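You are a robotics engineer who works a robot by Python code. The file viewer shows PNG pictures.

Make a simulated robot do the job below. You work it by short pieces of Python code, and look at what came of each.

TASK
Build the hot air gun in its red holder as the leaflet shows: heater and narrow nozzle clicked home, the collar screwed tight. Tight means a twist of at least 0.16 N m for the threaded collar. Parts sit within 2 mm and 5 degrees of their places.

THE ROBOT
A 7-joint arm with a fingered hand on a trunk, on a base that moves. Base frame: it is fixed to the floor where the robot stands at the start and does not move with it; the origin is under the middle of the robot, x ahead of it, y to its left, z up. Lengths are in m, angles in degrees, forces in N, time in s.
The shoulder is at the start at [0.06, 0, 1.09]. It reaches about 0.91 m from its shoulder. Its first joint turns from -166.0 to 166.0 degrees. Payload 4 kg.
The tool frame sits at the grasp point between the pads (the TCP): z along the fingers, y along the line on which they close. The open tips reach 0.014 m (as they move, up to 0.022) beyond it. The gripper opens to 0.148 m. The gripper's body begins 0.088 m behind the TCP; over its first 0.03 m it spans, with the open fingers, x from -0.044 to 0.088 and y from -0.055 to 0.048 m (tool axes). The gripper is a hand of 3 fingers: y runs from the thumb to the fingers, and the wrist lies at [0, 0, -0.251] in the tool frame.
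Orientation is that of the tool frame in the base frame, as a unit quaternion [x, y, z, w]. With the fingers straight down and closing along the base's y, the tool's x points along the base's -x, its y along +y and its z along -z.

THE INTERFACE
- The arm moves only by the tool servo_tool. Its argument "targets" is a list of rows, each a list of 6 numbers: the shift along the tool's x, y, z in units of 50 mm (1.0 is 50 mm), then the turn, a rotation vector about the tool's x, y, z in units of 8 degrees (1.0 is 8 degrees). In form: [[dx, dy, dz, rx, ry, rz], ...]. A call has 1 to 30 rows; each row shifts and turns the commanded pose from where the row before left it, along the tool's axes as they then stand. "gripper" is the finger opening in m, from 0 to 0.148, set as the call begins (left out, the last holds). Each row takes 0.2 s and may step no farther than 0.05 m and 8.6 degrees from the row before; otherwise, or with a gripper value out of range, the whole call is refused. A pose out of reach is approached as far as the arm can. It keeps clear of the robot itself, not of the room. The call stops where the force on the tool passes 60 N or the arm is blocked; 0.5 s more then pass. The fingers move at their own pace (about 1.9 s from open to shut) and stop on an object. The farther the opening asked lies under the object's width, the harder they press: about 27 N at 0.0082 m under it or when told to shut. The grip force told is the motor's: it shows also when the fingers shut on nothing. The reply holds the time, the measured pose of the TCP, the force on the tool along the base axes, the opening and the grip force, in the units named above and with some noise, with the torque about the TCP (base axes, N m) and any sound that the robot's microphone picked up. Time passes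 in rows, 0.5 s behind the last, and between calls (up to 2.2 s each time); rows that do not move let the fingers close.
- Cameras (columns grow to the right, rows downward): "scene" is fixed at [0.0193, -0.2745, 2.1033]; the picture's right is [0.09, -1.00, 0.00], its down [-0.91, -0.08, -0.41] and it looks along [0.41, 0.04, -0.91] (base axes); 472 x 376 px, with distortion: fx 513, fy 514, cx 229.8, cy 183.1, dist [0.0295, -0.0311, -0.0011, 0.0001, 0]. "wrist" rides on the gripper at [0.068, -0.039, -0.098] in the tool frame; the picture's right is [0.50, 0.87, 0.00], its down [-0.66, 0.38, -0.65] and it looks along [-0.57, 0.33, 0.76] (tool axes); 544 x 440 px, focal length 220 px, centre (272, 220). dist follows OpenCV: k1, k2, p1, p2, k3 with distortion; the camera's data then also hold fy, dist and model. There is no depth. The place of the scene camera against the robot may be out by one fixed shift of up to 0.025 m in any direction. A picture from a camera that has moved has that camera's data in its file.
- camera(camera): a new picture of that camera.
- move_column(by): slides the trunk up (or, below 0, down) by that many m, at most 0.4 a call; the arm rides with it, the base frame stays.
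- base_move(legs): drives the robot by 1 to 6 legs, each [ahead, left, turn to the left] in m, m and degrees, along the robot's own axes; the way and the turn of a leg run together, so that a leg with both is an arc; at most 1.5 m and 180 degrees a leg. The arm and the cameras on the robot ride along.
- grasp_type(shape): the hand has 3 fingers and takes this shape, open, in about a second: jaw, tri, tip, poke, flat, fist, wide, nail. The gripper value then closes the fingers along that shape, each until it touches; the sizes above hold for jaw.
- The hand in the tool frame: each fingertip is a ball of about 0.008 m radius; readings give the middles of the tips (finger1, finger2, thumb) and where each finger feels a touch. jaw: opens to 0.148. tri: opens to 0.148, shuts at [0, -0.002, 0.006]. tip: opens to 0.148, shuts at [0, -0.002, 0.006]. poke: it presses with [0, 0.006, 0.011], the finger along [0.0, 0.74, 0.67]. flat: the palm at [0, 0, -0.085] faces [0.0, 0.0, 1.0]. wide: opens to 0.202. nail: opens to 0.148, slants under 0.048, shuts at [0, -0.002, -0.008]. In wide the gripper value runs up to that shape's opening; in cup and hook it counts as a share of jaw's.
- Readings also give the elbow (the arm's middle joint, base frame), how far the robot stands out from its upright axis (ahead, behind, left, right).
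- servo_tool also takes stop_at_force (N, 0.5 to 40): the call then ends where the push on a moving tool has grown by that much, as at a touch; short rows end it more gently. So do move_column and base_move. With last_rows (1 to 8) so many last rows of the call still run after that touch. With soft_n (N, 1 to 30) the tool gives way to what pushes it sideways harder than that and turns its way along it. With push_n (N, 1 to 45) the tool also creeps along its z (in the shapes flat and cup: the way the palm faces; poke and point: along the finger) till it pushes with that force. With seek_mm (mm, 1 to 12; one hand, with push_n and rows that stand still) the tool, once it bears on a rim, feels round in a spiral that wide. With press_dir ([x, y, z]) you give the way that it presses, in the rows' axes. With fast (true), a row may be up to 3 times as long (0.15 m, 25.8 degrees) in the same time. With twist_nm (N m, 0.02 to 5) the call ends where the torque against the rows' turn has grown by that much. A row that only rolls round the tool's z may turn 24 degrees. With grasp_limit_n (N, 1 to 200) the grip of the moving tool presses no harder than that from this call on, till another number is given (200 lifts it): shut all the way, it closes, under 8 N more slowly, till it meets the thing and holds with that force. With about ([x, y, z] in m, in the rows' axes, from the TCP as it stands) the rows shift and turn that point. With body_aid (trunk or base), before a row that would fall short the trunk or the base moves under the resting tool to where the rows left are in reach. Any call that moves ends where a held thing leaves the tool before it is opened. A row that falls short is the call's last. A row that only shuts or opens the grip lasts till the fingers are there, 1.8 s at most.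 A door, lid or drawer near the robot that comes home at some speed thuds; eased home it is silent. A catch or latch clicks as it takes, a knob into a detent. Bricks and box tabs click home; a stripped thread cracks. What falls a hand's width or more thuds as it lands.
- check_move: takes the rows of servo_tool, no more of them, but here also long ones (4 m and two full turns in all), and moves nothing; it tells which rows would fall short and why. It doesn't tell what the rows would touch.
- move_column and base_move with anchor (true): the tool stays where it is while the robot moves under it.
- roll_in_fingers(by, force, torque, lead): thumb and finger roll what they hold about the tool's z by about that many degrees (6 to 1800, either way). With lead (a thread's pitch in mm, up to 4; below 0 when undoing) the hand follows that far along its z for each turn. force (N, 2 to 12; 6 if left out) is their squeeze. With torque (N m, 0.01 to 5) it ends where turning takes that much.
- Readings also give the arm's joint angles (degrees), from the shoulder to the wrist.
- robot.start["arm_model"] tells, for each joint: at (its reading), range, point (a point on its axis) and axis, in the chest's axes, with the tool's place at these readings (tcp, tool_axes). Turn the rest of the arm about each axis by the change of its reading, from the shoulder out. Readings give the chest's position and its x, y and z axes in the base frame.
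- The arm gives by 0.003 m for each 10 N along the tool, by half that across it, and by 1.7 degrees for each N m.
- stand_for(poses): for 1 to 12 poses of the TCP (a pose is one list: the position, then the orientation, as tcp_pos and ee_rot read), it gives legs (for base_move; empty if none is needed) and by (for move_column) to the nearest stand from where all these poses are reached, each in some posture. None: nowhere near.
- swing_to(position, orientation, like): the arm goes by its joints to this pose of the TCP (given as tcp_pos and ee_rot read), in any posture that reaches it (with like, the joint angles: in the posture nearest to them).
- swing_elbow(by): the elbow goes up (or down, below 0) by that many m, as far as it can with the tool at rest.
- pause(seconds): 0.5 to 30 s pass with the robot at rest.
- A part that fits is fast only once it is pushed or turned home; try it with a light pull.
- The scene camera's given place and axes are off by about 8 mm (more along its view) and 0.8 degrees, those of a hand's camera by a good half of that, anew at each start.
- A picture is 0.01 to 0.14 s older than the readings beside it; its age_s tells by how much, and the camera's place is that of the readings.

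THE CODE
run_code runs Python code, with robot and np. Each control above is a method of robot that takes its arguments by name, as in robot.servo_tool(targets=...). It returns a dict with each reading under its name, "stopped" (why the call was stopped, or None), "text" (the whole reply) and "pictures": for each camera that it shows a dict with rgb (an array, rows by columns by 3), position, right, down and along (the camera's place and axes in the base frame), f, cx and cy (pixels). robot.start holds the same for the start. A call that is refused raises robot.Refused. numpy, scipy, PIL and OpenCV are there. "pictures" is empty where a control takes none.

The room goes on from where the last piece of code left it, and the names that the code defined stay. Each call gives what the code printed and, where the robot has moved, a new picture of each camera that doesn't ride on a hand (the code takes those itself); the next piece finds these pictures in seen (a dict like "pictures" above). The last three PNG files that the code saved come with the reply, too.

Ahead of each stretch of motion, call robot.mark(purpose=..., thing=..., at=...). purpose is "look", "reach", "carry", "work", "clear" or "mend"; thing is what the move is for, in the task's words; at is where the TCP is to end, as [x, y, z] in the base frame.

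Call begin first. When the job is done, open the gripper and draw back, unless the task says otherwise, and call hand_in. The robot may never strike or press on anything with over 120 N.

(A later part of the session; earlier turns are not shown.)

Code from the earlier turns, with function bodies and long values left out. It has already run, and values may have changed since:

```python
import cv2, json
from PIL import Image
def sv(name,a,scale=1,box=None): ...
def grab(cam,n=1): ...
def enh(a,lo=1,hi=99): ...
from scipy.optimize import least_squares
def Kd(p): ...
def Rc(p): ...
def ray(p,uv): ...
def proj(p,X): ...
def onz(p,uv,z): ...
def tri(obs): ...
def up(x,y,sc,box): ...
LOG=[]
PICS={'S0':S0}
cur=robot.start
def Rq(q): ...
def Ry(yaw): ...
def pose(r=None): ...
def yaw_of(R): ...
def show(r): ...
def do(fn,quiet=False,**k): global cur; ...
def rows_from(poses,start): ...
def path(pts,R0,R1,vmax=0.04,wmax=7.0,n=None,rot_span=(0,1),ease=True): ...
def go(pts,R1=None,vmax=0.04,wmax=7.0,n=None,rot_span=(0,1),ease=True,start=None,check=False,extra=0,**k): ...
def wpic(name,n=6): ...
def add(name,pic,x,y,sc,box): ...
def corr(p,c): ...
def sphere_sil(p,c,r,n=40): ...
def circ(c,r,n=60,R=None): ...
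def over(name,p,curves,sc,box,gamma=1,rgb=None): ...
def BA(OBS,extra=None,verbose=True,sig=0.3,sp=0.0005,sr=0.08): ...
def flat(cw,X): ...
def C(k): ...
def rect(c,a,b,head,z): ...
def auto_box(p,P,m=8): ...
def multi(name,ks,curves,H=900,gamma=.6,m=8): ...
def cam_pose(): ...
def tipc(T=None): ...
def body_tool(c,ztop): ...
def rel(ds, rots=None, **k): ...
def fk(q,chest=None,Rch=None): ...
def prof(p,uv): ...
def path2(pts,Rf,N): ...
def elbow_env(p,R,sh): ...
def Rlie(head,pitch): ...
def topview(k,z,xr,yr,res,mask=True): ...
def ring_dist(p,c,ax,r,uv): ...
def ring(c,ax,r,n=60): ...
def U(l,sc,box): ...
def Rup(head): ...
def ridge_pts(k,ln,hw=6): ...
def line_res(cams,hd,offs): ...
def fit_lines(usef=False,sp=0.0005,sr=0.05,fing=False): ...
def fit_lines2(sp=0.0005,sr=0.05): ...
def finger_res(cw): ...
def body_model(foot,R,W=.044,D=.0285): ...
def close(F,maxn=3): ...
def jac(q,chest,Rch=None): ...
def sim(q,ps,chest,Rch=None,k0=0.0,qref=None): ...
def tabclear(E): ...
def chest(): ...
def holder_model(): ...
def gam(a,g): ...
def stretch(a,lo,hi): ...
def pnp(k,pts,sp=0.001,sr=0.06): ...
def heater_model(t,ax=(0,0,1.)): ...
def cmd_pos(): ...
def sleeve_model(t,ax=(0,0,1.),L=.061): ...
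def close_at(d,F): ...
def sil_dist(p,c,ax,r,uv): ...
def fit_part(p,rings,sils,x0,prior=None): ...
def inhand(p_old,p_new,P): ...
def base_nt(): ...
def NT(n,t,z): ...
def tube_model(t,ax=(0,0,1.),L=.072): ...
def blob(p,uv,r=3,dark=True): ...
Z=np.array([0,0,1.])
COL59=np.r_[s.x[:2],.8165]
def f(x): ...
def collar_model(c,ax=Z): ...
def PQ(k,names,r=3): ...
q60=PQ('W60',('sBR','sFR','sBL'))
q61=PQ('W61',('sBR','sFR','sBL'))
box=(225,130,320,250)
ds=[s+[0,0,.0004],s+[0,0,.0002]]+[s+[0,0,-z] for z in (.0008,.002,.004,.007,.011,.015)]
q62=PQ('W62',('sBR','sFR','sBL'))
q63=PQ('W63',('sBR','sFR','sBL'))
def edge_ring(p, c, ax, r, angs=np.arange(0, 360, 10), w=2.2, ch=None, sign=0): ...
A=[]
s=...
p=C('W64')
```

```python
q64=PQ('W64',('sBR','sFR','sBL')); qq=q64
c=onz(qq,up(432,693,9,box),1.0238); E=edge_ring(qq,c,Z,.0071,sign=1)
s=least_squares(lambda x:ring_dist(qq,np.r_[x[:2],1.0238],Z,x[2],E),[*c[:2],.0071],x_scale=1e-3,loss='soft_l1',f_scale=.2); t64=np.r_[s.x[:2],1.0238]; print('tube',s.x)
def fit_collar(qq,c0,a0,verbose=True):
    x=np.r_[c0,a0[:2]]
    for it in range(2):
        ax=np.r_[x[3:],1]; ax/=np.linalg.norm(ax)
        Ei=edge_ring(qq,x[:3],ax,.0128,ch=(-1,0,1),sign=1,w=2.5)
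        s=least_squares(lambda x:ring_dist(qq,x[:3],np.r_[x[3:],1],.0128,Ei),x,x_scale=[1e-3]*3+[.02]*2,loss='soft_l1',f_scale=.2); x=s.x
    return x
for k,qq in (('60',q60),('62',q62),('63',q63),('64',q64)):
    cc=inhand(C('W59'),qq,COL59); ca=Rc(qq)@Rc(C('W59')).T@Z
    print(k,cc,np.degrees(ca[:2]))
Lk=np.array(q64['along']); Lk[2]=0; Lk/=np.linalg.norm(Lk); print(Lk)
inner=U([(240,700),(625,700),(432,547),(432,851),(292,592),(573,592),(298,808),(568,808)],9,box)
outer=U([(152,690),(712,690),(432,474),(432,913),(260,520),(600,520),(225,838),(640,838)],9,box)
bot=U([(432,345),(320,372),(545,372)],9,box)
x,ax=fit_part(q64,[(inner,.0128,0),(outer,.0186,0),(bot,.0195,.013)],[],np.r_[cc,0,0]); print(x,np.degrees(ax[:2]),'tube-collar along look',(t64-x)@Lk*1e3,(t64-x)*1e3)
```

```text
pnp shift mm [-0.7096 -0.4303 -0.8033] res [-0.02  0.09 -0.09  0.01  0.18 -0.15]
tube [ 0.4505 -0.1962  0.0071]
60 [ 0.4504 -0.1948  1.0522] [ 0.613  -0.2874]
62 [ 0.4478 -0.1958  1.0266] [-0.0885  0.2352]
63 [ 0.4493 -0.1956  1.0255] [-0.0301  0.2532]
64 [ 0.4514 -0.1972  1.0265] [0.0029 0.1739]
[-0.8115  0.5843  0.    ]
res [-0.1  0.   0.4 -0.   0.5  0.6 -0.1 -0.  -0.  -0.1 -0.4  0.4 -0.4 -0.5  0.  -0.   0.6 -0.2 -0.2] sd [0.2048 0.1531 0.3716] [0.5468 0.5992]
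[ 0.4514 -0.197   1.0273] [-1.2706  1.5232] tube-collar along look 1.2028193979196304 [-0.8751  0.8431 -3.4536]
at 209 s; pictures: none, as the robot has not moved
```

```python
robot.mark(purpose='carry',thing='collar over the tube',at=[0.4495,-0.196,0.96])
axr=np.cross(Z,-Lk); lat=np.array([-.584,-.81,0])
seq=[(4.5,0,0,0),(9,-1.0,0.2,.2),(9,-1.1,1.8,.4),(9,-1.1,3.5,.5),(9,-1.2,3.6,.5),(6.5,-2.5,3.8,.5),(4,-4.5,4.0,.5),(2,-7,3.7,.5),(1.7,-10,3.1,.5),(1.7,-14,2.7,.5)]
rel([(Z*z+Lk*l+lat*m)/1000 for a,z,l,m in seq],[axr*a for a,z,l,m in seq],stop_at_force=3)
wpic('W65',8); p=C('W65'); print(cmd_pos())
sv('b.png',gam(p['rgb'],.7),9,box)
```

```text
stopped: None
clock: 210.9 | tcp_pos: [0.4497, -0.1944, 1.0154] | ee_rot: [0.839, -0.544, -0.013, -0.002] | wrist_force: [-0.7, -0.8, -0.2] | moment: [0.0, 0.0, -0.01] | opening: 0.0341 | finger_force: 8.3 | fingertips: [[0.0208, 0.012, 0.0044], [-0.0195, 0.0113, 0.0046], [0.0003, -0.0245, 0.0051]] | touch: [[0.0162, 0.0092, 0.0041], [-0.0146, 0.0079, 0.0058], [0.0, -0.0186, 0.005]] | joint angles: [-0.3, 21.4, 38.7, 103.2, -13.5, 60.6, -153.2] | joints allow a turn about the tool's z of: [350.0, -60.0] | robot x, y, heading: [0.058, -0.4751, 7.0]
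rotvec vs down [  1.7675  -0.2719 114.0744]
cam tcp [ 0.4495 -0.1949  1.0155] [  1.5857  -0.0481 114.018 ] moved mm [ -2.8932   1.2149 -13.4254]
[ 0.4502 -0.1957  1.0134]
at 211 s; pictures: scene, b.png
```

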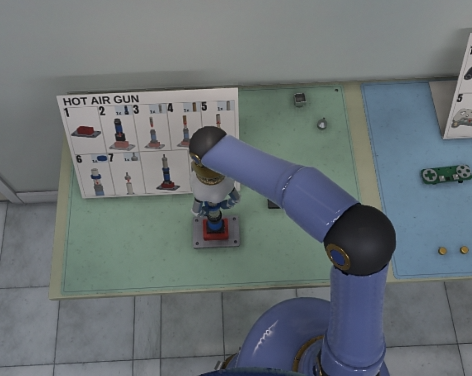

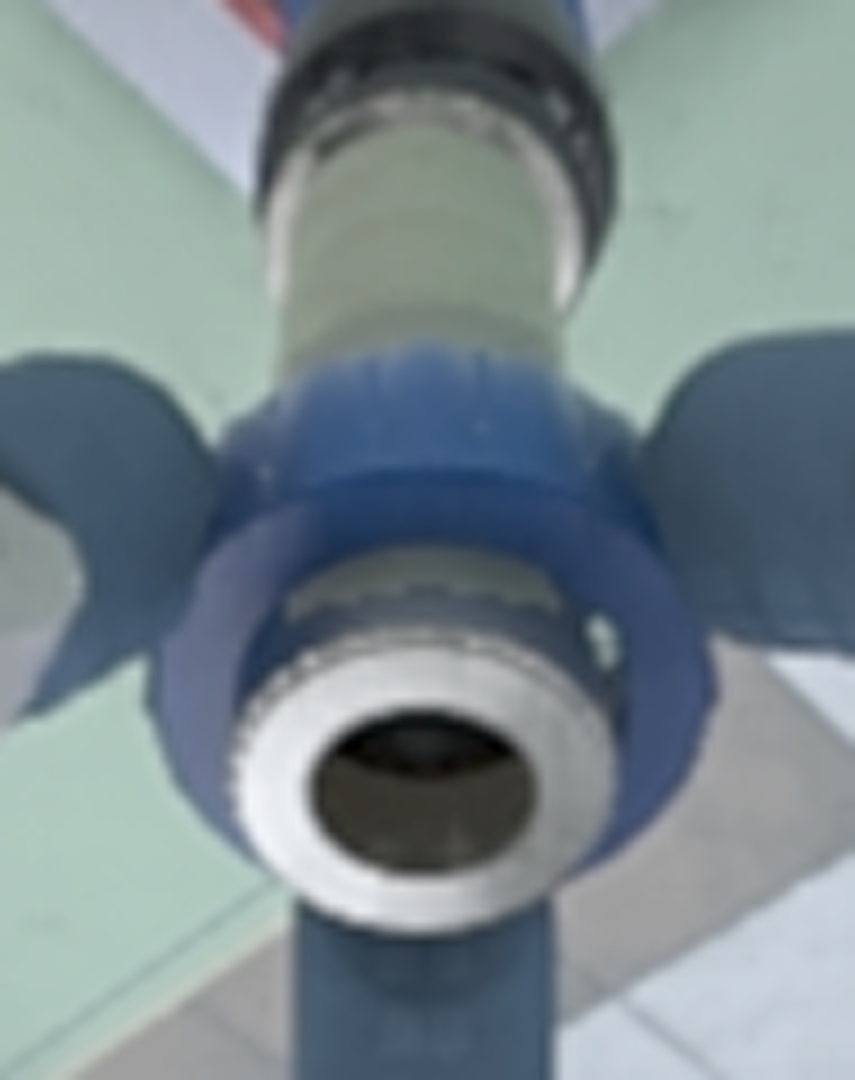

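```python
q65=PQ('W65',('sBR','sFR','sBL'))
sh=U([(257,185),(620,175),(440,8),(330,45),(550,42),(275,105),(603,103)],9,box)
s=least_squares(lambda x:ring_dist(q65,np.r_[x[:2],.9335],Z,x[2],sh),[.449,-.197,.0175],x_scale=1e-3); print('shoulder',s.x,np.round(s.fun,1)); B65=s.x[:2]
fl=U([(266,250),(584,250),(428,88),(325,125),(528,125)],9,box)
s=least_squares(lambda x:ring_dist(q65,np.r_[x[:2],.948],Z,x[2],fl),[.449,-.197,.0145],x_scale=1e-3); print('flange',s.x,np.round(s.fun,1))
c=onz(q65,up(424,791,9,box),1.0238); print('top',c)
cc=inhand(q64,q65,x); print('collar',cc,np.degrees((Rc(q65)@Rc(q64).T@ax)[:2]))
p0,R0=cam_pose(); print('tcp',p0+q65['position']-C('W65')['position'],'axis',np.degrees(-R0.apply([0,0,1])[:2]))
```

```text
pnp shift mm [-0.1408 -0.3309 -0.8296] res [-0.02  0.12 -0.06 -0.05  0.11 -0.13]
shoulder [ 0.4483 -0.1966  0.0176] [ 0.  -0.1 -0.  -0.2  0.1  0.1  0.1]
flange [ 0.4502 -0.1963  0.0145] [ 0.1 -0.   0.2 -0.2 -0. ]
top [ 0.4507 -0.1962  1.0238]
collar [ 0.4491 -0.1957  1.0138] [0.1889 0.6459]
tcp [ 0.4493 -0.1952  1.0146] axis [ 1.099  -0.7617]
at 211 s; pictures: none, as the robot has not moved
```

```python
s=np.array([-0.0006,-0.0009,0]); w=np.array([-.76,-1.1,0])
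zs=list(np.arange(.005,.0451,.005))+list(np.arange(.048,.0641,.002))
rel([s*min(1,z/.03)+[0,0,-z] for z in zs],[w*min(1,z/.03) for z in zs],stop_at_force=3)
wpic('W66',8); p=C('W66'); print(cmd_pos())
box=(215,130,330,330)
sv('b.png',gam(p['rgb'],.6),6,box)
```

```text
stopped: stopped in row 17: the force on the tool changed by as much as was asked; the commanded pose now lies on the row's line, as far along as the tool got
clock: 214.7 | tcp_pos: [0.4495, -0.195, 0.9575] | ee_rot: [0.838, -0.545, -0.003, -0.002] | wrist_force: [-0.1, 0.8, 1.4] | moment: [-0.03, 0.02, -0.07] | opening: 0.0339 | finger_force: 7.9 | fingertips: [[0.0225, 0.0126, 0.006], [-0.0195, 0.0113, 0.0046], [0.0003, -0.0245, 0.0051]] | touch: [[0.0167, 0.0088, 0.0061], [-0.0137, 0.0086, 0.006], [0.0001, -0.0175, 0.0052]] | joint angles: [-3.1, 26.0, 36.3, 108.0, -18.7, 51.9, -148.8] | joints allow a turn about the tool's z of: [360.0, -60.0] | robot x, y, heading: [0.058, -0.4751, 7.0] | stopped in row 17: the force on the tool changed by as much as was asked; the commanded pose now lies on the row's line, as far along as the tool got
rotvec vs down [  0.4078  -0.2719 113.9229]
cam tcp [ 0.4491 -0.1959  0.9582] [  0.3364  -0.283  114.0258] moved mm [ -0.3068  -0.9952 -57.2617]
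[ 0.4498 -0.196   0.9577]
at 215 s; pictures: scene, b.png
```

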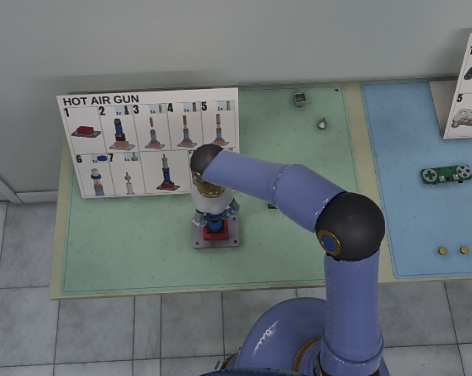

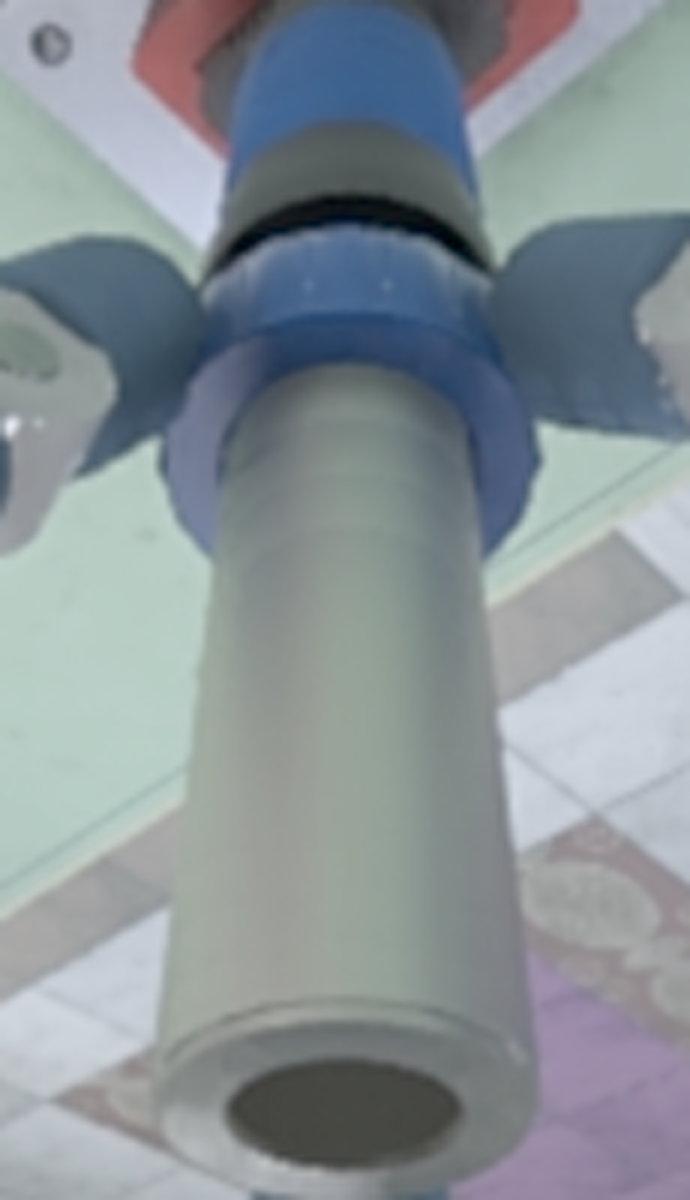

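```python
def roll_rows(degs): return [[0,0,0,0,0,d/8] for d in degs]
robot.mark(purpose='work',thing='screw the collar on',at=[0.449,-0.1965,0.955])
do('servo_tool',targets=roll_rows([12]+[23.9]*12+[12]),push_n=3,twist_nm=0.12)
print(cur['text'][:300])
wpic('W67',8); p=C('W67'); print(cam_pose()[0],cmd_pos())
sv('a.png',p['rgb'],2)
sv('b.png',gam(p['rgb'],.6),6,box)
```

```text
stopped: None
clock: 218.0 | tcp_pos: [0.45, -0.196, 0.9567] | ee_rot: [0.989, -0.146, 0.0, -0.003] | wrist_force: [-0.6, -1.1, 3.0] | moment: [0.01, 0.05, 0.01] | opening: 0.0333 | finger_force: 7.3 | fingertips: [[0.021, 0.0134, 0.0061], [-0.0201, 0.0106, 0.0051], [0.0003, -0.0245, 0.0051]] | touch: [[0.0158, 0.0105, 0.0063], [-0.0146, 0.008, 0.0057], [0.0002, -0.0185, 0.0047]] | joint angles: [-53.5, 23.9, -26.0, 108.3, 13.4, 50.5, 134.6] | joints allow a turn about the tool's z of: [80.0, -360.0] | robot x, y, heading: [0.058, -0.4751, 7.0]
rotvec vs down [ -0.      -0.4951 163.2042]
clock: 218.0
tcp_pos: [0.45, -0.196, 0.9567]
ee_rot: [0.989, -0.146, 0.0, -0.003]
wrist_force: [-0.6, -1.1, 3.0]
moment: [0.01, 0.05, 0.01]
opening: 0.0333
finger_force: 7.3
shape: jaw
fingertips: [[0.021, 0.0134, 0.0061], [-0.0201, 0.0106, 0.0051], [0.0003, -0.0245, 0.0051]]
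touch: [[0.0158, 0.0105
[ 0.4487 -0.1952  0.9565] [ 0.4498 -0.1962  0.9558]
at 218 s; pictures: scene, a.png, b.png
```

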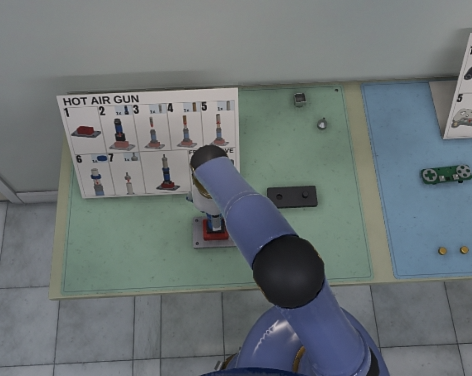

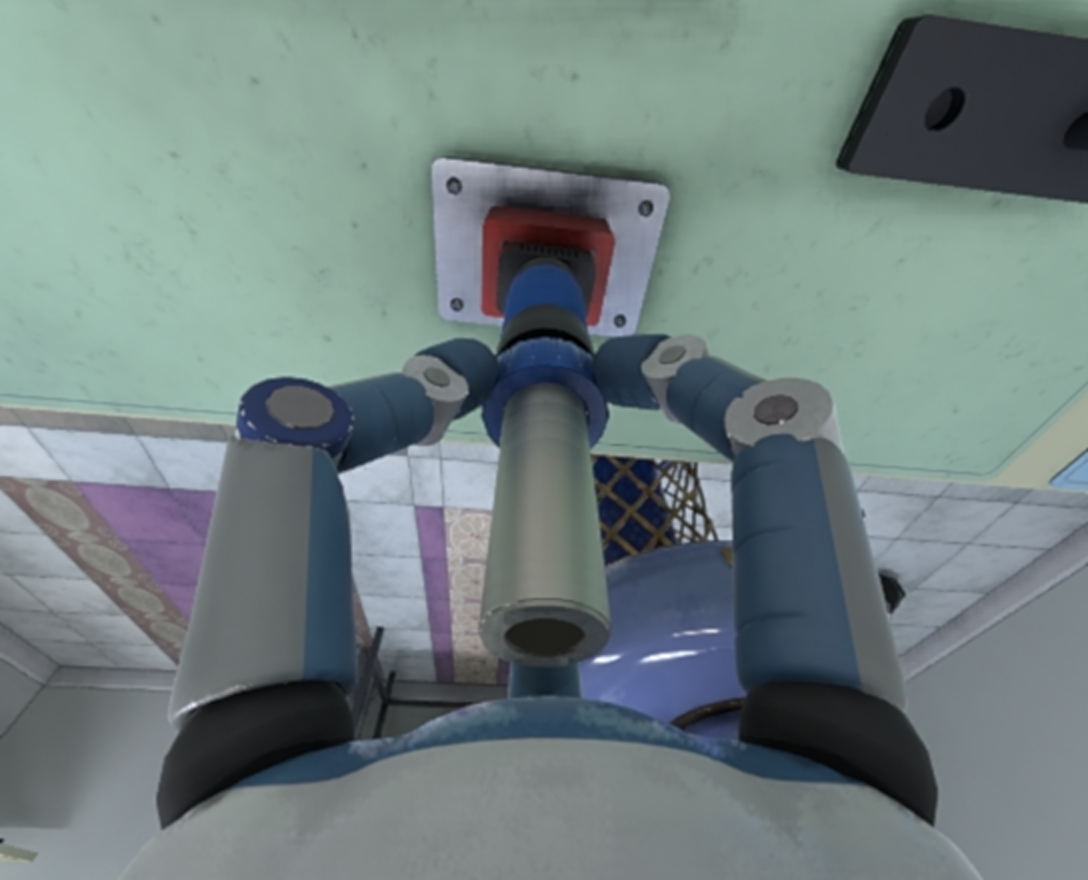

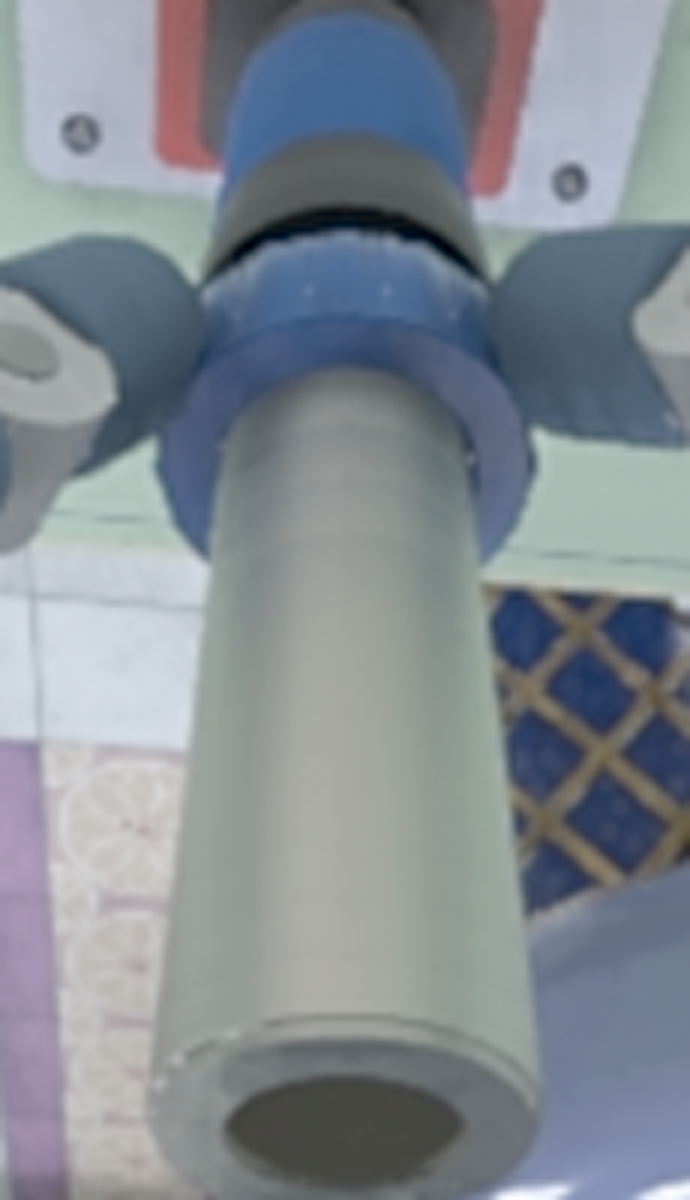

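```python
def regrip(deg,dz,F=8):
    n=int(np.ceil((deg-24)/23.9)); mid=(deg-24)/n
    do('servo_tool',targets=[[0,0,dz/0.05,0,0,0]]+[[0.]*6]+roll_rows([-12]+[-mid]*n+[-12]),gripper=0.047,quiet=True)
    print('back',cur['stopped'],cur['tcp_pos'],cur['wrist_force'],cur['joint_angles'] if 'joint_angles' in cur else [k for k in cur])
    close(F)
regrip(310,0.0008)
wpic('W68',6); p=C('W68'); print(cam_pose()[0])
sv('a.png',gam(p['rgb'],.6),6,box)
```

```text
back None [0.4497, -0.1955, 0.9563] [0.0, 0.1, 0.7] ['stopped', 'text', 'clock', 'tcp_pos', 'ee_rot', 'wrist_force', 'moment', 'opening', 'finger_force', 'shape', 'fingertips', 'joint angles', 'elbow', "joints allow a turn about the tool's z of", 'trunk travel left (down, up)', 'robot x, y, heading', 'stands out', 'chest position', 'chest axes', 'pictures']
stopped: None
clock: 225.8 | tcp_pos: [0.4497, -0.1959, 0.9559] | ee_rot: [0.833, -0.553, -0.002, -0.001] | wrist_force: [-0.5, -0.2, 0.5] | mean force: [0.12, 0.02, 0.16] | moment: [0.0, -0.03, -0.02] | opening: 0.0305 | finger_force: 5.3 | fingertips: [[0.0215, 0.0117, 0.0068], [-0.0199, 0.012, 0.0064], [-0.0001, -0.0245, 0.006]] | touch: [[0.0172, 0.0091, 0.0059], [-0.0149, 0.01, 0.0057], [-0.0011, -0.0176, 0.0061]] | joint angles: [-1.6, 26.8, 38.4, 108.2, -20.6, 52.1, -146.1] | robot x, y, heading: [0.058, -0.4751, 7.0]
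rotvec vs down [  0.2709  -0.1355 112.8422]
(array([ 0.0007, -0.0004]), np.float64(0.02407398291066499))
[ 0.4489 -0.1954  0.9567]
at 226 s; pictures: scene, a.png
```

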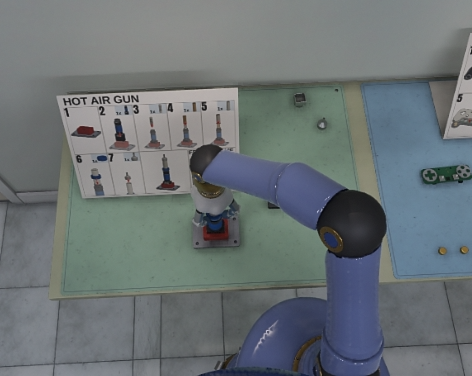

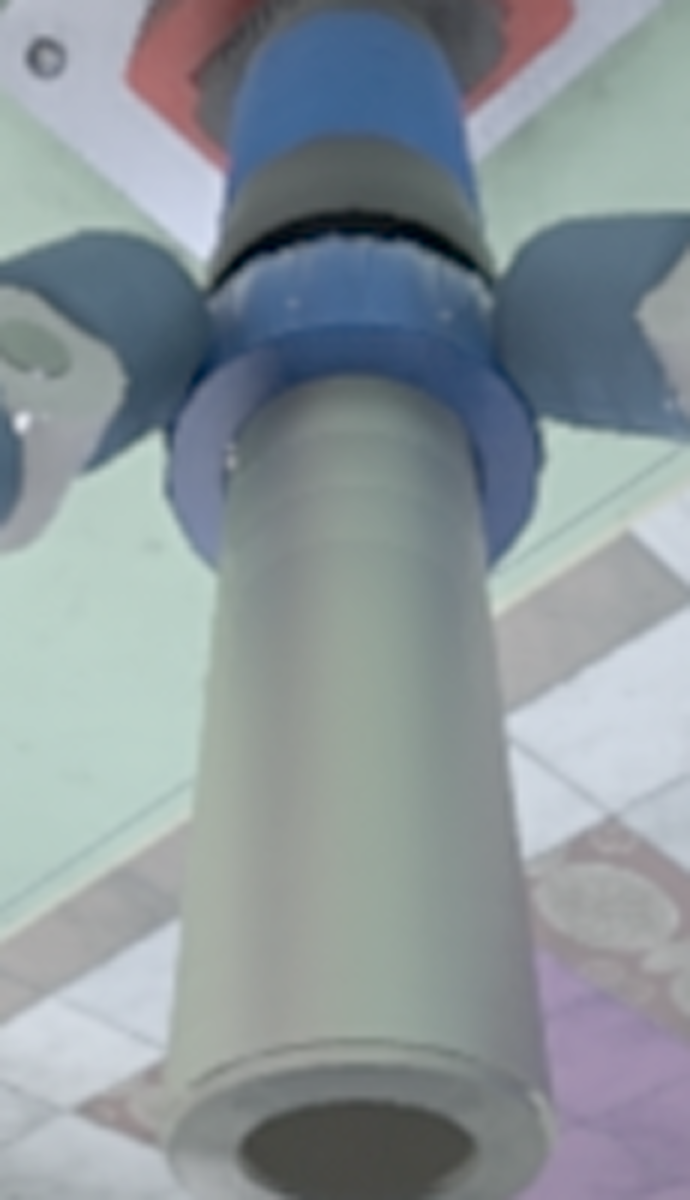

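```python
def gap(k):
    g=PICS[k]['rgb'].astype(float)[155:180,270:277].mean(1); v=g.mean(1); i=v.argmin()
    from scipy.interpolate import interp1d
    y=np.arange(len(v)); f=interp1d(y,v,'cubic'); yy=np.arange(max(i-6,0),min(i+6,len(v)-1),.02); vv=f(yy); j=vv.argmin()
    up_=(v[max(i-6,0):i-2].mean()+vv[j])/2; dn=(v[i+3:i+6].mean()+vv[j])/2
    a=yy[:j][np.where(vv[:j]>up_)[0][-1]]; b=yy[j:][np.where(vv[j:]>dn)[0][0]]; return round(a+155,2),round(b+155,2),round(b-a,2)
do('servo_tool',targets=roll_rows([12]+[23.9]*12+[12]),push_n=3,twist_nm=0.10)
wpic('W69',8); p=C('W69'); print(cam_pose()[0],cmd_pos())
for k in ('W66','W67','W68','W69'): print(k,gap(k))
sv('b.png',gam(p['rgb'],.6),6,box)
```

```text
stopped: None
clock: 229.1 | tcp_pos: [0.4489, -0.1954, 0.953] | ee_rot: [0.988, -0.157, -0.001, -0.006] | wrist_force: [0.7, -0.6, 2.4] | moment: [-0.01, -0.03, 0.04] | opening: 0.0319 | finger_force: 8.0 | fingertips: [[0.0215, 0.0118, 0.0046], [-0.0209, 0.0109, 0.0051], [0.0005, -0.023, 0.0055]] | touch: [[0.0164, 0.0088, 0.005], [-0.0154, 0.0087, 0.006], [-0.0011, -0.0178, 0.0057]] | joint angles: [-52.7, 24.0, -25.0, 108.7, 13.5, 49.7, 135.8] | joints allow a turn about the tool's z of: [80.0, -360.0] | robot x, y, heading: [0.058, -0.4751, 7.0]
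rotvec vs down [  0.1639  -0.9834 161.9389]
[ 0.4491 -0.1954  0.9526] [ 0.4491 -0.1959  0.9522]
W66 (np.float64(161.74), np.float64(166.66), np.float64(4.92))
W67 (np.float64(163.72), np.float64(167.96), np.float64(4.24))
W68 (np.float64(164.44), np.float64(168.92), np.float64(4.48))
W69 (np.float64(166.8), np.float64(170.78), np.float64(3.98))
at 229 s; pictures: scene, b.png
```

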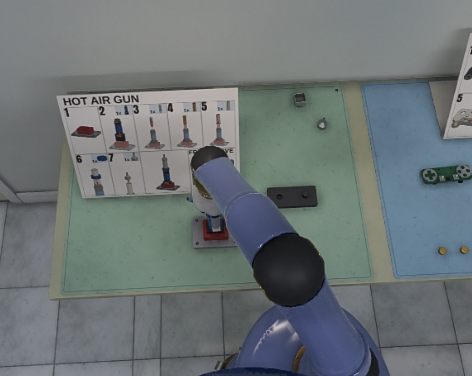

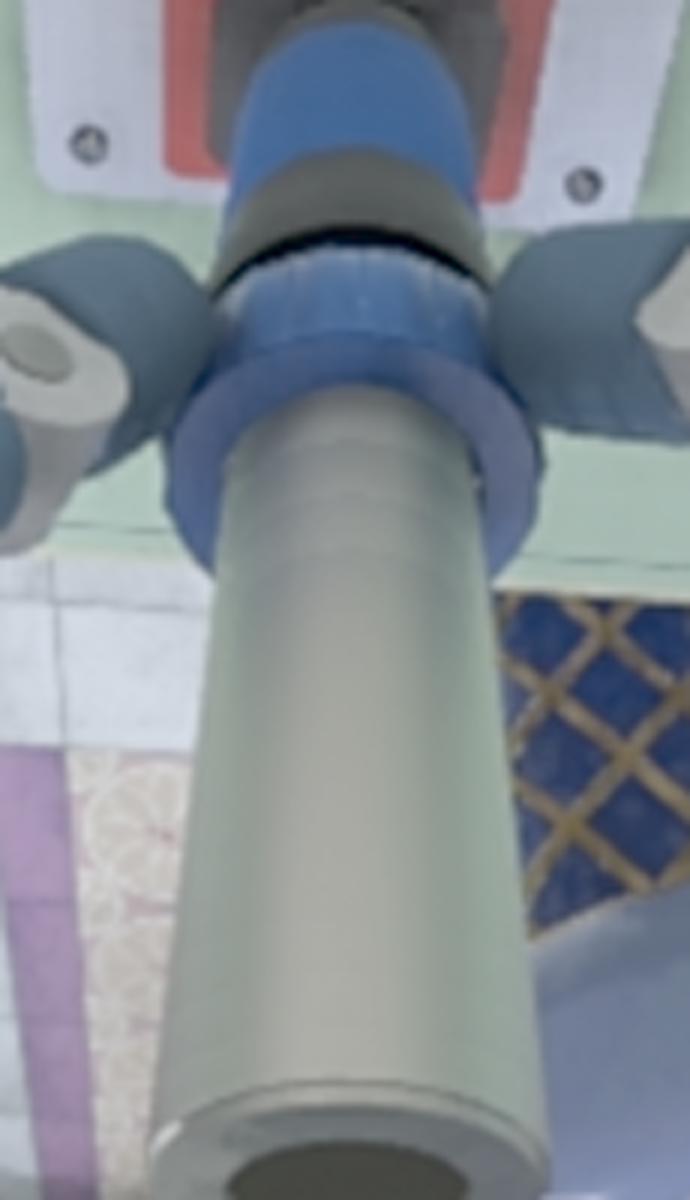

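```python
def regrip(deg,dz,F=8):
    n=int(np.ceil((deg-24)/23.9)); mid=(deg-24)/n
    do('servo_tool',targets=[[0,0,dz/0.05,0,0,0]]+roll_rows([-6,-18]+[-mid]*(n-1)+[-mid*.66,-mid*.34]),gripper=0.047,quiet=True)
    print('back',cur['stopped'],cur['tcp_pos'],cur['wrist_force'],cur['joint angles'])
    do('servo_tool',targets=[[0]*6],gripper=0.0,grasp_limit_n=F,quiet=True)
    for i in range(3):
        if cur['finger_force']>0.55*F and len(cur.get('touch',[]))==3: break
        do('pause',seconds=0.5,quiet=True)
    show(cur)
regrip(310,-0.0005)
wpic('W70',6); print(gap('W70'))
do('servo_tool',targets=roll_rows([10]+[18]*16+[12]),push_n=2.5,twist_nm=0.10)
wpic('W71',8); p=C('W71'); print(cam_pose()[0],cmd_pos(),gap('W71'))
sv('b.png',gam(p['rgb'],.6),6,box)
```

```text
back None [0.4494, -0.1971, 0.9533] [0.0, 0.0, -0.1] [0.2, 27.6, 40.7, 108.3, -22.5, 52.0, -144.3]
stopped: None
clock: 234.7 | tcp_pos: [0.4492, -0.197, 0.953] | ee_rot: [0.831, -0.556, -0.001, -0.001] | wrist_force: [0.6, 0.6, 0.4] | mean force: [0.34, 0.27, 0.41] | moment: [0.03, -0.03, 0.01] | opening: 0.0318 | finger_force: 7.7 | fingertips: [[0.0218, 0.0122, 0.0062], [-0.02, 0.0118, 0.0065], [0.0001, -0.023, 0.0064]] | touch: [[0.0163, 0.0116, 0.0061], [-0.0158, 0.0083, 0.0063], [0.0004, -0.0176, 0.006]] | joint angles: [0.2, 27.6, 40.7, 108.4, -22.5, 52.0, -144.2] | joints allow a turn about the tool's z of: [360.0, -60.0] | robot x, y, heading: [0.058, -0.4751, 7.0]
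rotvec vs down [  0.1353  -0.1353 112.4291]
(np.float64(166.42), np.float64(170.12), np.float64(3.7))
stopped: None
clock: 238.8 | tcp_pos: [0.4492, -0.1956, 0.9513] | ee_rot: [0.988, -0.152, -0.002, -0.003] | wrist_force: [-1.4, 1.1, 0.4] | moment: [-0.01, 0.04, 0.07] | opening: 0.0329 | finger_force: 5.7 | fingertips: [[0.0214, 0.0118, 0.0047], [-0.0213, 0.0114, 0.0053], [0.0001, -0.023, 0.0064]] | touch: [[0.0157, 0.0115, 0.0054], [-0.0161, 0.0086, 0.006], [0.0011, -0.0184, 0.0062]] | joint angles: [-51.4, 24.2, -23.5, 108.6, 13.0, 49.7, 135.7] | joints allow a turn about the tool's z of: [80.0, -360.0] | robot x, y, heading: [0.058, -0.4751, 7.0]
rotvec vs down [  0.329   -0.4934 162.5067]
[ 0.4491 -0.1957  0.9515] [ 0.4502 -0.1964  0.9509] (np.float64(167.98), np.float64(170.9), np.float64(2.92))
at 239 s; pictures: scene, b.png
```

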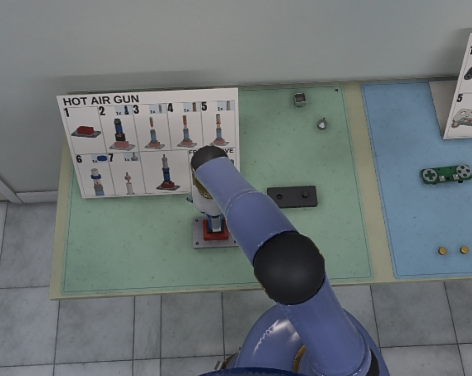

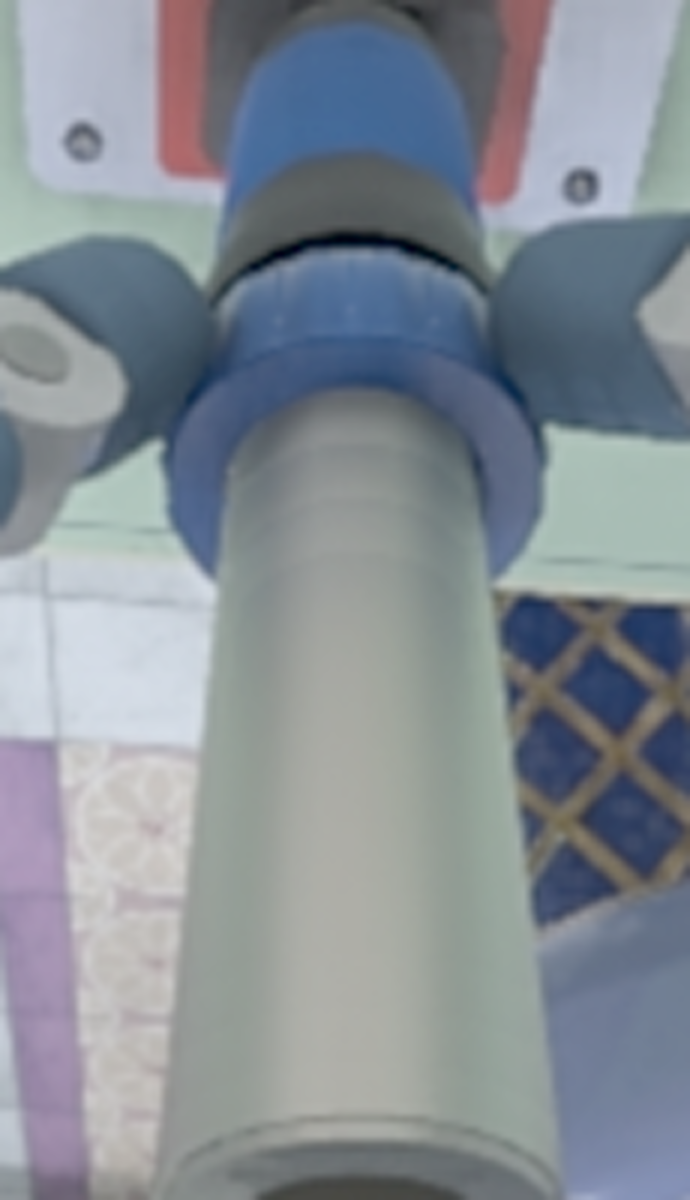

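```python
r=robot.camera(camera='wrist'); print([k for k in r], r['text'][:400])
def collar_z(k,names=('sBR','sFR','sBL','sFL')):
    from scipy.ndimage import map_coordinates
    p=C(k); return p
for l in LOG[-8:]: print(l[0],l[2].get('moment'),l[2].get('wrist_force'))
A=[cv2.resize(gam(PICS[k]['rgb'][140:215,235:310],.6),None,fx=6,fy=6,interpolation=cv2.INTER_CUBIC) for k in ('W67','W69','W71')]
Image.fromarray(np.hstack(A)).save('a.png')
```

```text
['stopped', 'text', 'taken', 'pictures'] taken
servo_tool [-0.01, 0.04, 0.01] [0.2, -1.3, -0.9]
pause [-0.03, 0.01, -0.01] [-0.5, 0.3, 0.2]
pause [-0.01, -0.03, -0.04] [0.2, 0.6, 0.3]
pause [0.0, -0.03, -0.02] [-0.5, -0.2, 0.5]
servo_tool [-0.01, -0.03, 0.04] [0.7, -0.6, 2.4]
servo_tool [0.01, -0.03, -0.02] [0.0, 0.0, -0.1]
servo_tool [0.03, -0.03, 0.01] [0.6, 0.6, 0.4]
servo_tool [-0.01, 0.04, 0.07] [-1.4, 1.1, 0.4]
at 239 s; pictures: a.png
```

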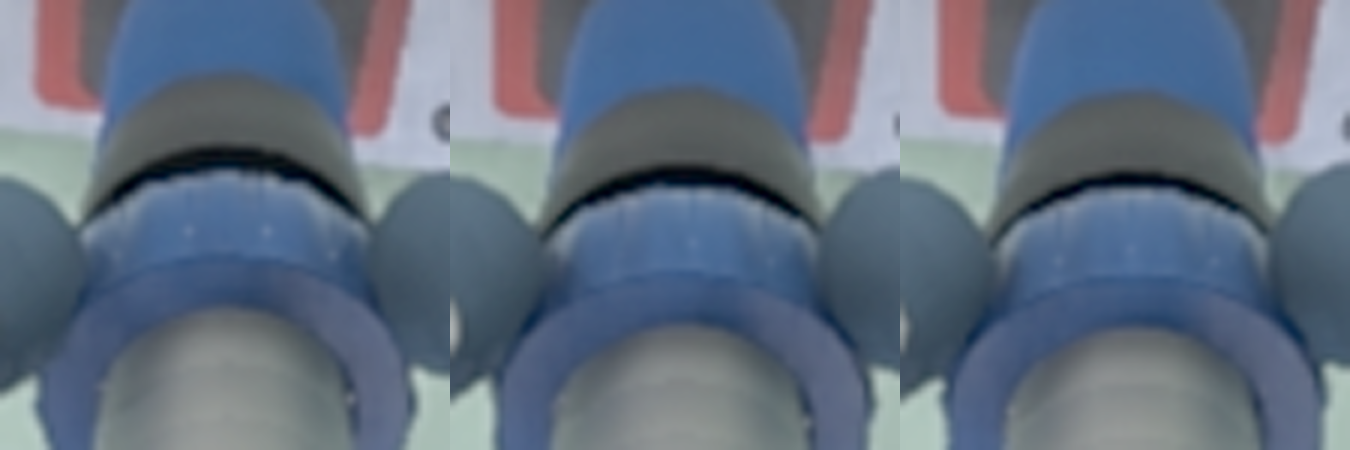

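```python
regrip(310,-0.0003,F=10)
wpic('W72',6); print(gap('W72'))
do('servo_tool',targets=roll_rows([8]+[12]*24+[8]),push_n=2.5,twist_nm=0.11)
wpic('W73',8); p=C('W73'); print(cam_pose()[0],cmd_pos(),gap('W73'))
sv('b.png',gam(p['rgb'],.6),6,box)
```

```text
back None [0.4497, -0.1956, 0.9505] [0.4, -0.6, -0.6] [1.9, 28.9, 43.3, 108.4, -24.8, 52.3, -142.1]
stopped: None
clock: 244.4 | tcp_pos: [0.4498, -0.1954, 0.9502] | ee_rot: [0.83, -0.559, 0.001, 0.0] | wrist_force: [-0.1, 0.4, 0.4] | mean force: [0.04, -0.01, 0.05] | moment: [-0.03, -0.02, 0.02] | opening: 0.0307 | finger_force: 10.5 | fingertips: [[0.0209, 0.0119, 0.006], [-0.0206, 0.0117, 0.0053], [-0.0004, -0.023, 0.0056]] | touch: [[0.0158, 0.0105, 0.0067], [-0.0158, 0.0094, 0.0059], [0.0001, -0.017, 0.0058]] | joint angles: [1.8, 28.9, 43.2, 108.4, -24.8, 52.2, -141.9] | joints allow a turn about the tool's z of: [360.0, -60.0] | robot x, y, heading: [0.058, -0.4751, 7.0]
rotvec vs down [ -0.135   -0.     112.0799]
(np.float64(169.0), np.float64(171.94), np.float64(2.94))
stopped: stopped in row 14: the torque grew by the amount asked; the commanded pose is now the measured one
clock: 247.7 | tcp_pos: [0.4499, -0.1956, 0.9509] | ee_rot: [0.291, 0.957, 0.002, 0.001] | wrist_force: [-0.4, -0.5, 0.8] | moment: [0.01, -0.03, 0.1] | opening: 0.0325 | finger_force: 9.9 | fingertips: [[0.0205, 0.0118, 0.0057], [-0.0211, 0.0121, 0.0064], [0.0, -0.022, 0.005]] | touch: [[0.0159, 0.01, 0.0049], [-0.0159, 0.0085, 0.006], [0.0003, -0.0171, 0.0067]] | joint angles: [-23.0, 23.2, 11.5, 108.6, -6.1, 48.7, -11.4] | joints allow a turn about the tool's z of: [240.0, -210.0] | robot x, y, heading: [0.0579, -0.4751, 7.0] | stopped in row 14: the torque grew by the amount asked; the commanded pose is now the measured one
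rotvec vs down [  0.2325  -0.1162 -33.8264]
[ 0.4489 -0.1969  0.9494] [ 0.4496 -0.1957  0.9503] (np.float64(169.86), np.float64(172.94), np.float64(3.08))
at 248 s; pictures: scene, b.png
```

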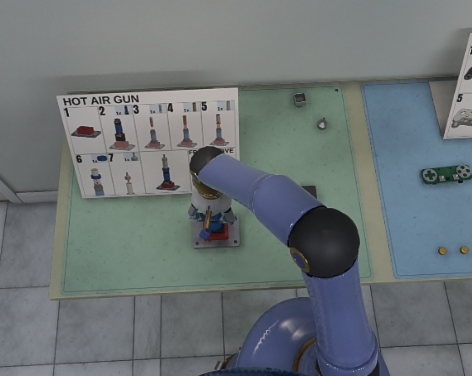

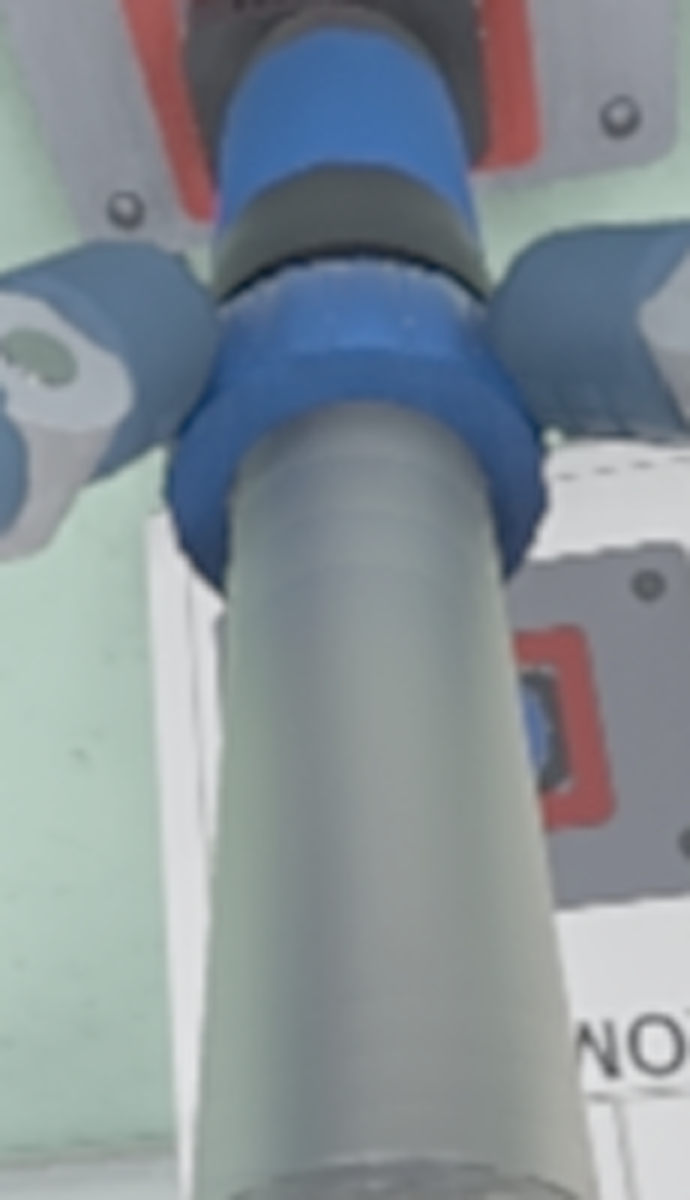

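```python
robot.mark(purpose='work',thing='tighten the collar',at=[0.4496,-0.1957,0.950])
do('servo_tool',targets=roll_rows([3]*12),twist_nm=0.13)
M=[cur['moment']]
for i in range(3): do('pause',seconds=0.5,quiet=True); M.append(cur['moment'])
print(np.array(M),np.mean(M,0),cur['finger_force'],cur.get('touch'),cur['text'][:80])
wpic('W74',8); p=C('W74'); print(cam_pose()[0],yaw_of(cam_pose()[1]),gap('W74'))
sv('b.png',gam(p['rgb'],.6),6,box)
```

```text
stopped: stopped in row 4: the torque grew by the amount asked; the commanded pose is now the measured one
clock: 249.0 | tcp_pos: [0.4499, -0.1959, 0.9509] | ee_rot: [0.352, 0.936, -0.001, 0.003] | wrist_force: [-0.7, -0.7, 1.1] | moment: [-0.07, -0.01, 0.27] | opening: 0.0327 | finger_force: 9.8 | fingertips: [[0.0224, 0.0114, 0.0048], [-0.0196, 0.0127, 0.0049], [0.0, -0.022, 0.005]] | touch: [[0.0165, 0.009, 0.0048], [-0.0148, 0.0094, 0.0053], [0.001, -0.0178, 0.0061]] | joint angles: [-24.4, 23.1, 10.0, 108.6, -5.5, 48.7, -4.5] | joints allow a turn about the tool's z of: [230.0, -210.0] | robot x, y, heading: [0.058, -0.4751, 7.0] | stopped in row 4: the torque grew by the amount asked; the commanded pose is now the measured one
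rotvec vs down [ -0.1171  -0.3513 -41.2192]
[[-0.07 -0.01  0.27]
 [ 0.01 -0.03  0.28]
 [ 0.02  0.01  0.31]
 [ 0.02  0.    0.3 ]] [-0.005  -0.0075  0.29  ] 10.5 [[0.0171, 0.0101, 0.005], [-0.0156, 0.0092, 0.0058], [0.0007, -0.0175, 0.0049]] clock: 250.5
tcp_pos: [0.4497, -0.1959, 0.951]
ee_rot: [0.352, 0.936, -0.001, 0.
[ 0.45   -0.1961  0.9503] [ -0.0285  -0.3284 -41.2079] (np.float64(169.46), np.float64(172.14), np.float64(2.68))
at 250 s; pictures: scene, b.png
```

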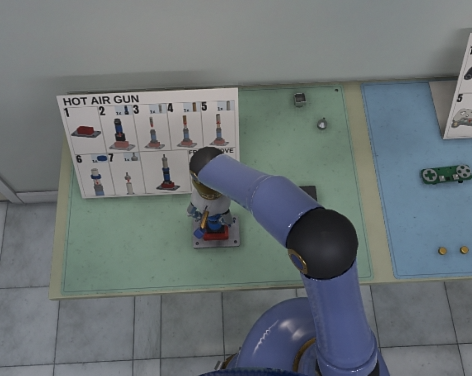

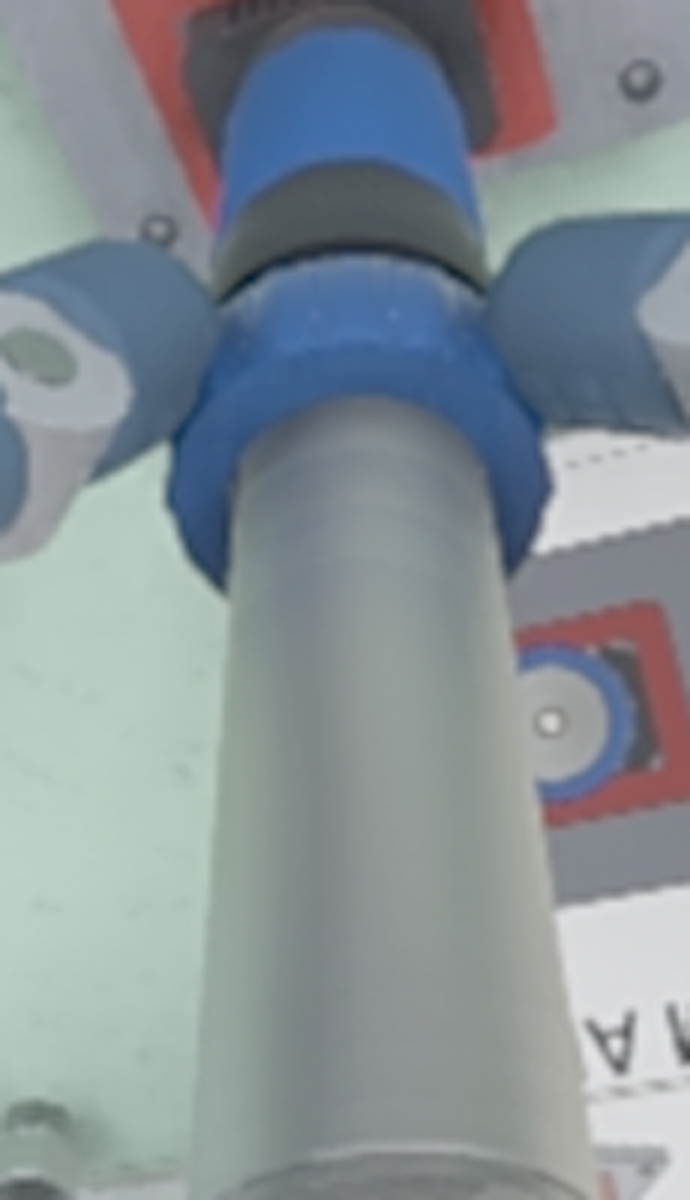

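```python
print([l[2].get('sound') or l[2].get('sounds') for l in LOG[-12:]], [k for k in LOG[-4][2]])
Nz=np.array([0.781,-0.466,0.82]); out=[]
for k in PICS:
    p=C(k); d=(Nz-p['position'])@np.array(p['along'])
    if d<=0: continue
    uv=proj(p,Nz[None])[0]; H,W=p['rgb'].shape[:2]
    if 10<uv[0]<W-10 and 10<uv[1]<H-10: out.append((k,uv,np.linalg.norm(Nz-p['position'])))
tiles=[]
for k,uv,d in out:
    p=C(k); h=int(np.clip(0.045*p['f']/d*(1.0 if k[0]=='S' else 1.4),14,50)); a=cv2.getRectSubPix(p['rgb'],(2*h,2*h),(float(uv[0]),float(uv[1])))
    a=cv2.resize(gam(a,.75),(200,200),interpolation=cv2.INTER_CUBIC); a=np.ascontiguousarray(a); cv2.putText(a,k,(2,14),0,.5,(255,0,0),1); tiles.append(a)
print([(k,np.round(uv),round(float(d),2)) for k,uv,d in out])
while len(tiles)%8: tiles.append(np.zeros((200,200,3),np.uint8))
Image.fromarray(np.vstack([np.hstack(tiles[i:i+8]) for i in range(0,len(tiles),8)])).save('a.png')
sv('b.png',gam(PICS['W64']['rgb'],.8),9,(0,70,165,220))
```

```text
[None, None, None, None, None, None, None, None, None, None, None, None] ['stopped', 'text', 'clock', 'tcp_pos', 'ee_rot', 'wrist_force', 'moment', 'opening', 'finger_force', 'shape', 'fingertips', 'touch', 'joint angles', 'elbow', "joints allow a turn about the tool's z of", 'trunk travel left (down, up)', 'robot x, y, heading', 'stands out', 'chest position', 'chest axes', 'stopped in row 4', 'pictures']
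[('S0', array([323., 124.]), 1.46), ('W0', array([111., 271.]), 0.81), ('W1', array([ 40., 242.]), 0.71), ('W5', array([106., 296.]), 0.53), ('W6', array([104., 301.]), 0.53), ('W7', array([104., 301.]), 0.53), ('W8', array([ 95., 406.]), 0.72), ('W36', array([ 96., 175.]), 0.35), ('W37', array([ 27., 232.]), 0.29), ('W38', array([ 30., 231.]), 0.29), ('W44', array([ 57., 126.]), 0.63), ('W45', array([197., 286.]), 0.87), ('W46', array([152., 257.]), 0.79), ('W47', array([121., 318.]), 0.56), ('W48', array([100., 355.]), 0.53), ('W49', array([100., 356.]), 0.53), ('W50', array([150., 253.]), 0.79), ('W51', array([ 49., 115.]), 0.64), ('S_t', array([323., 124.]), 1.46), ('W73', array([153., 305.]), 0.55), ('W74', array([180., 310.]), 0.55)]
at 250 s; pictures: a.png, b.png
```

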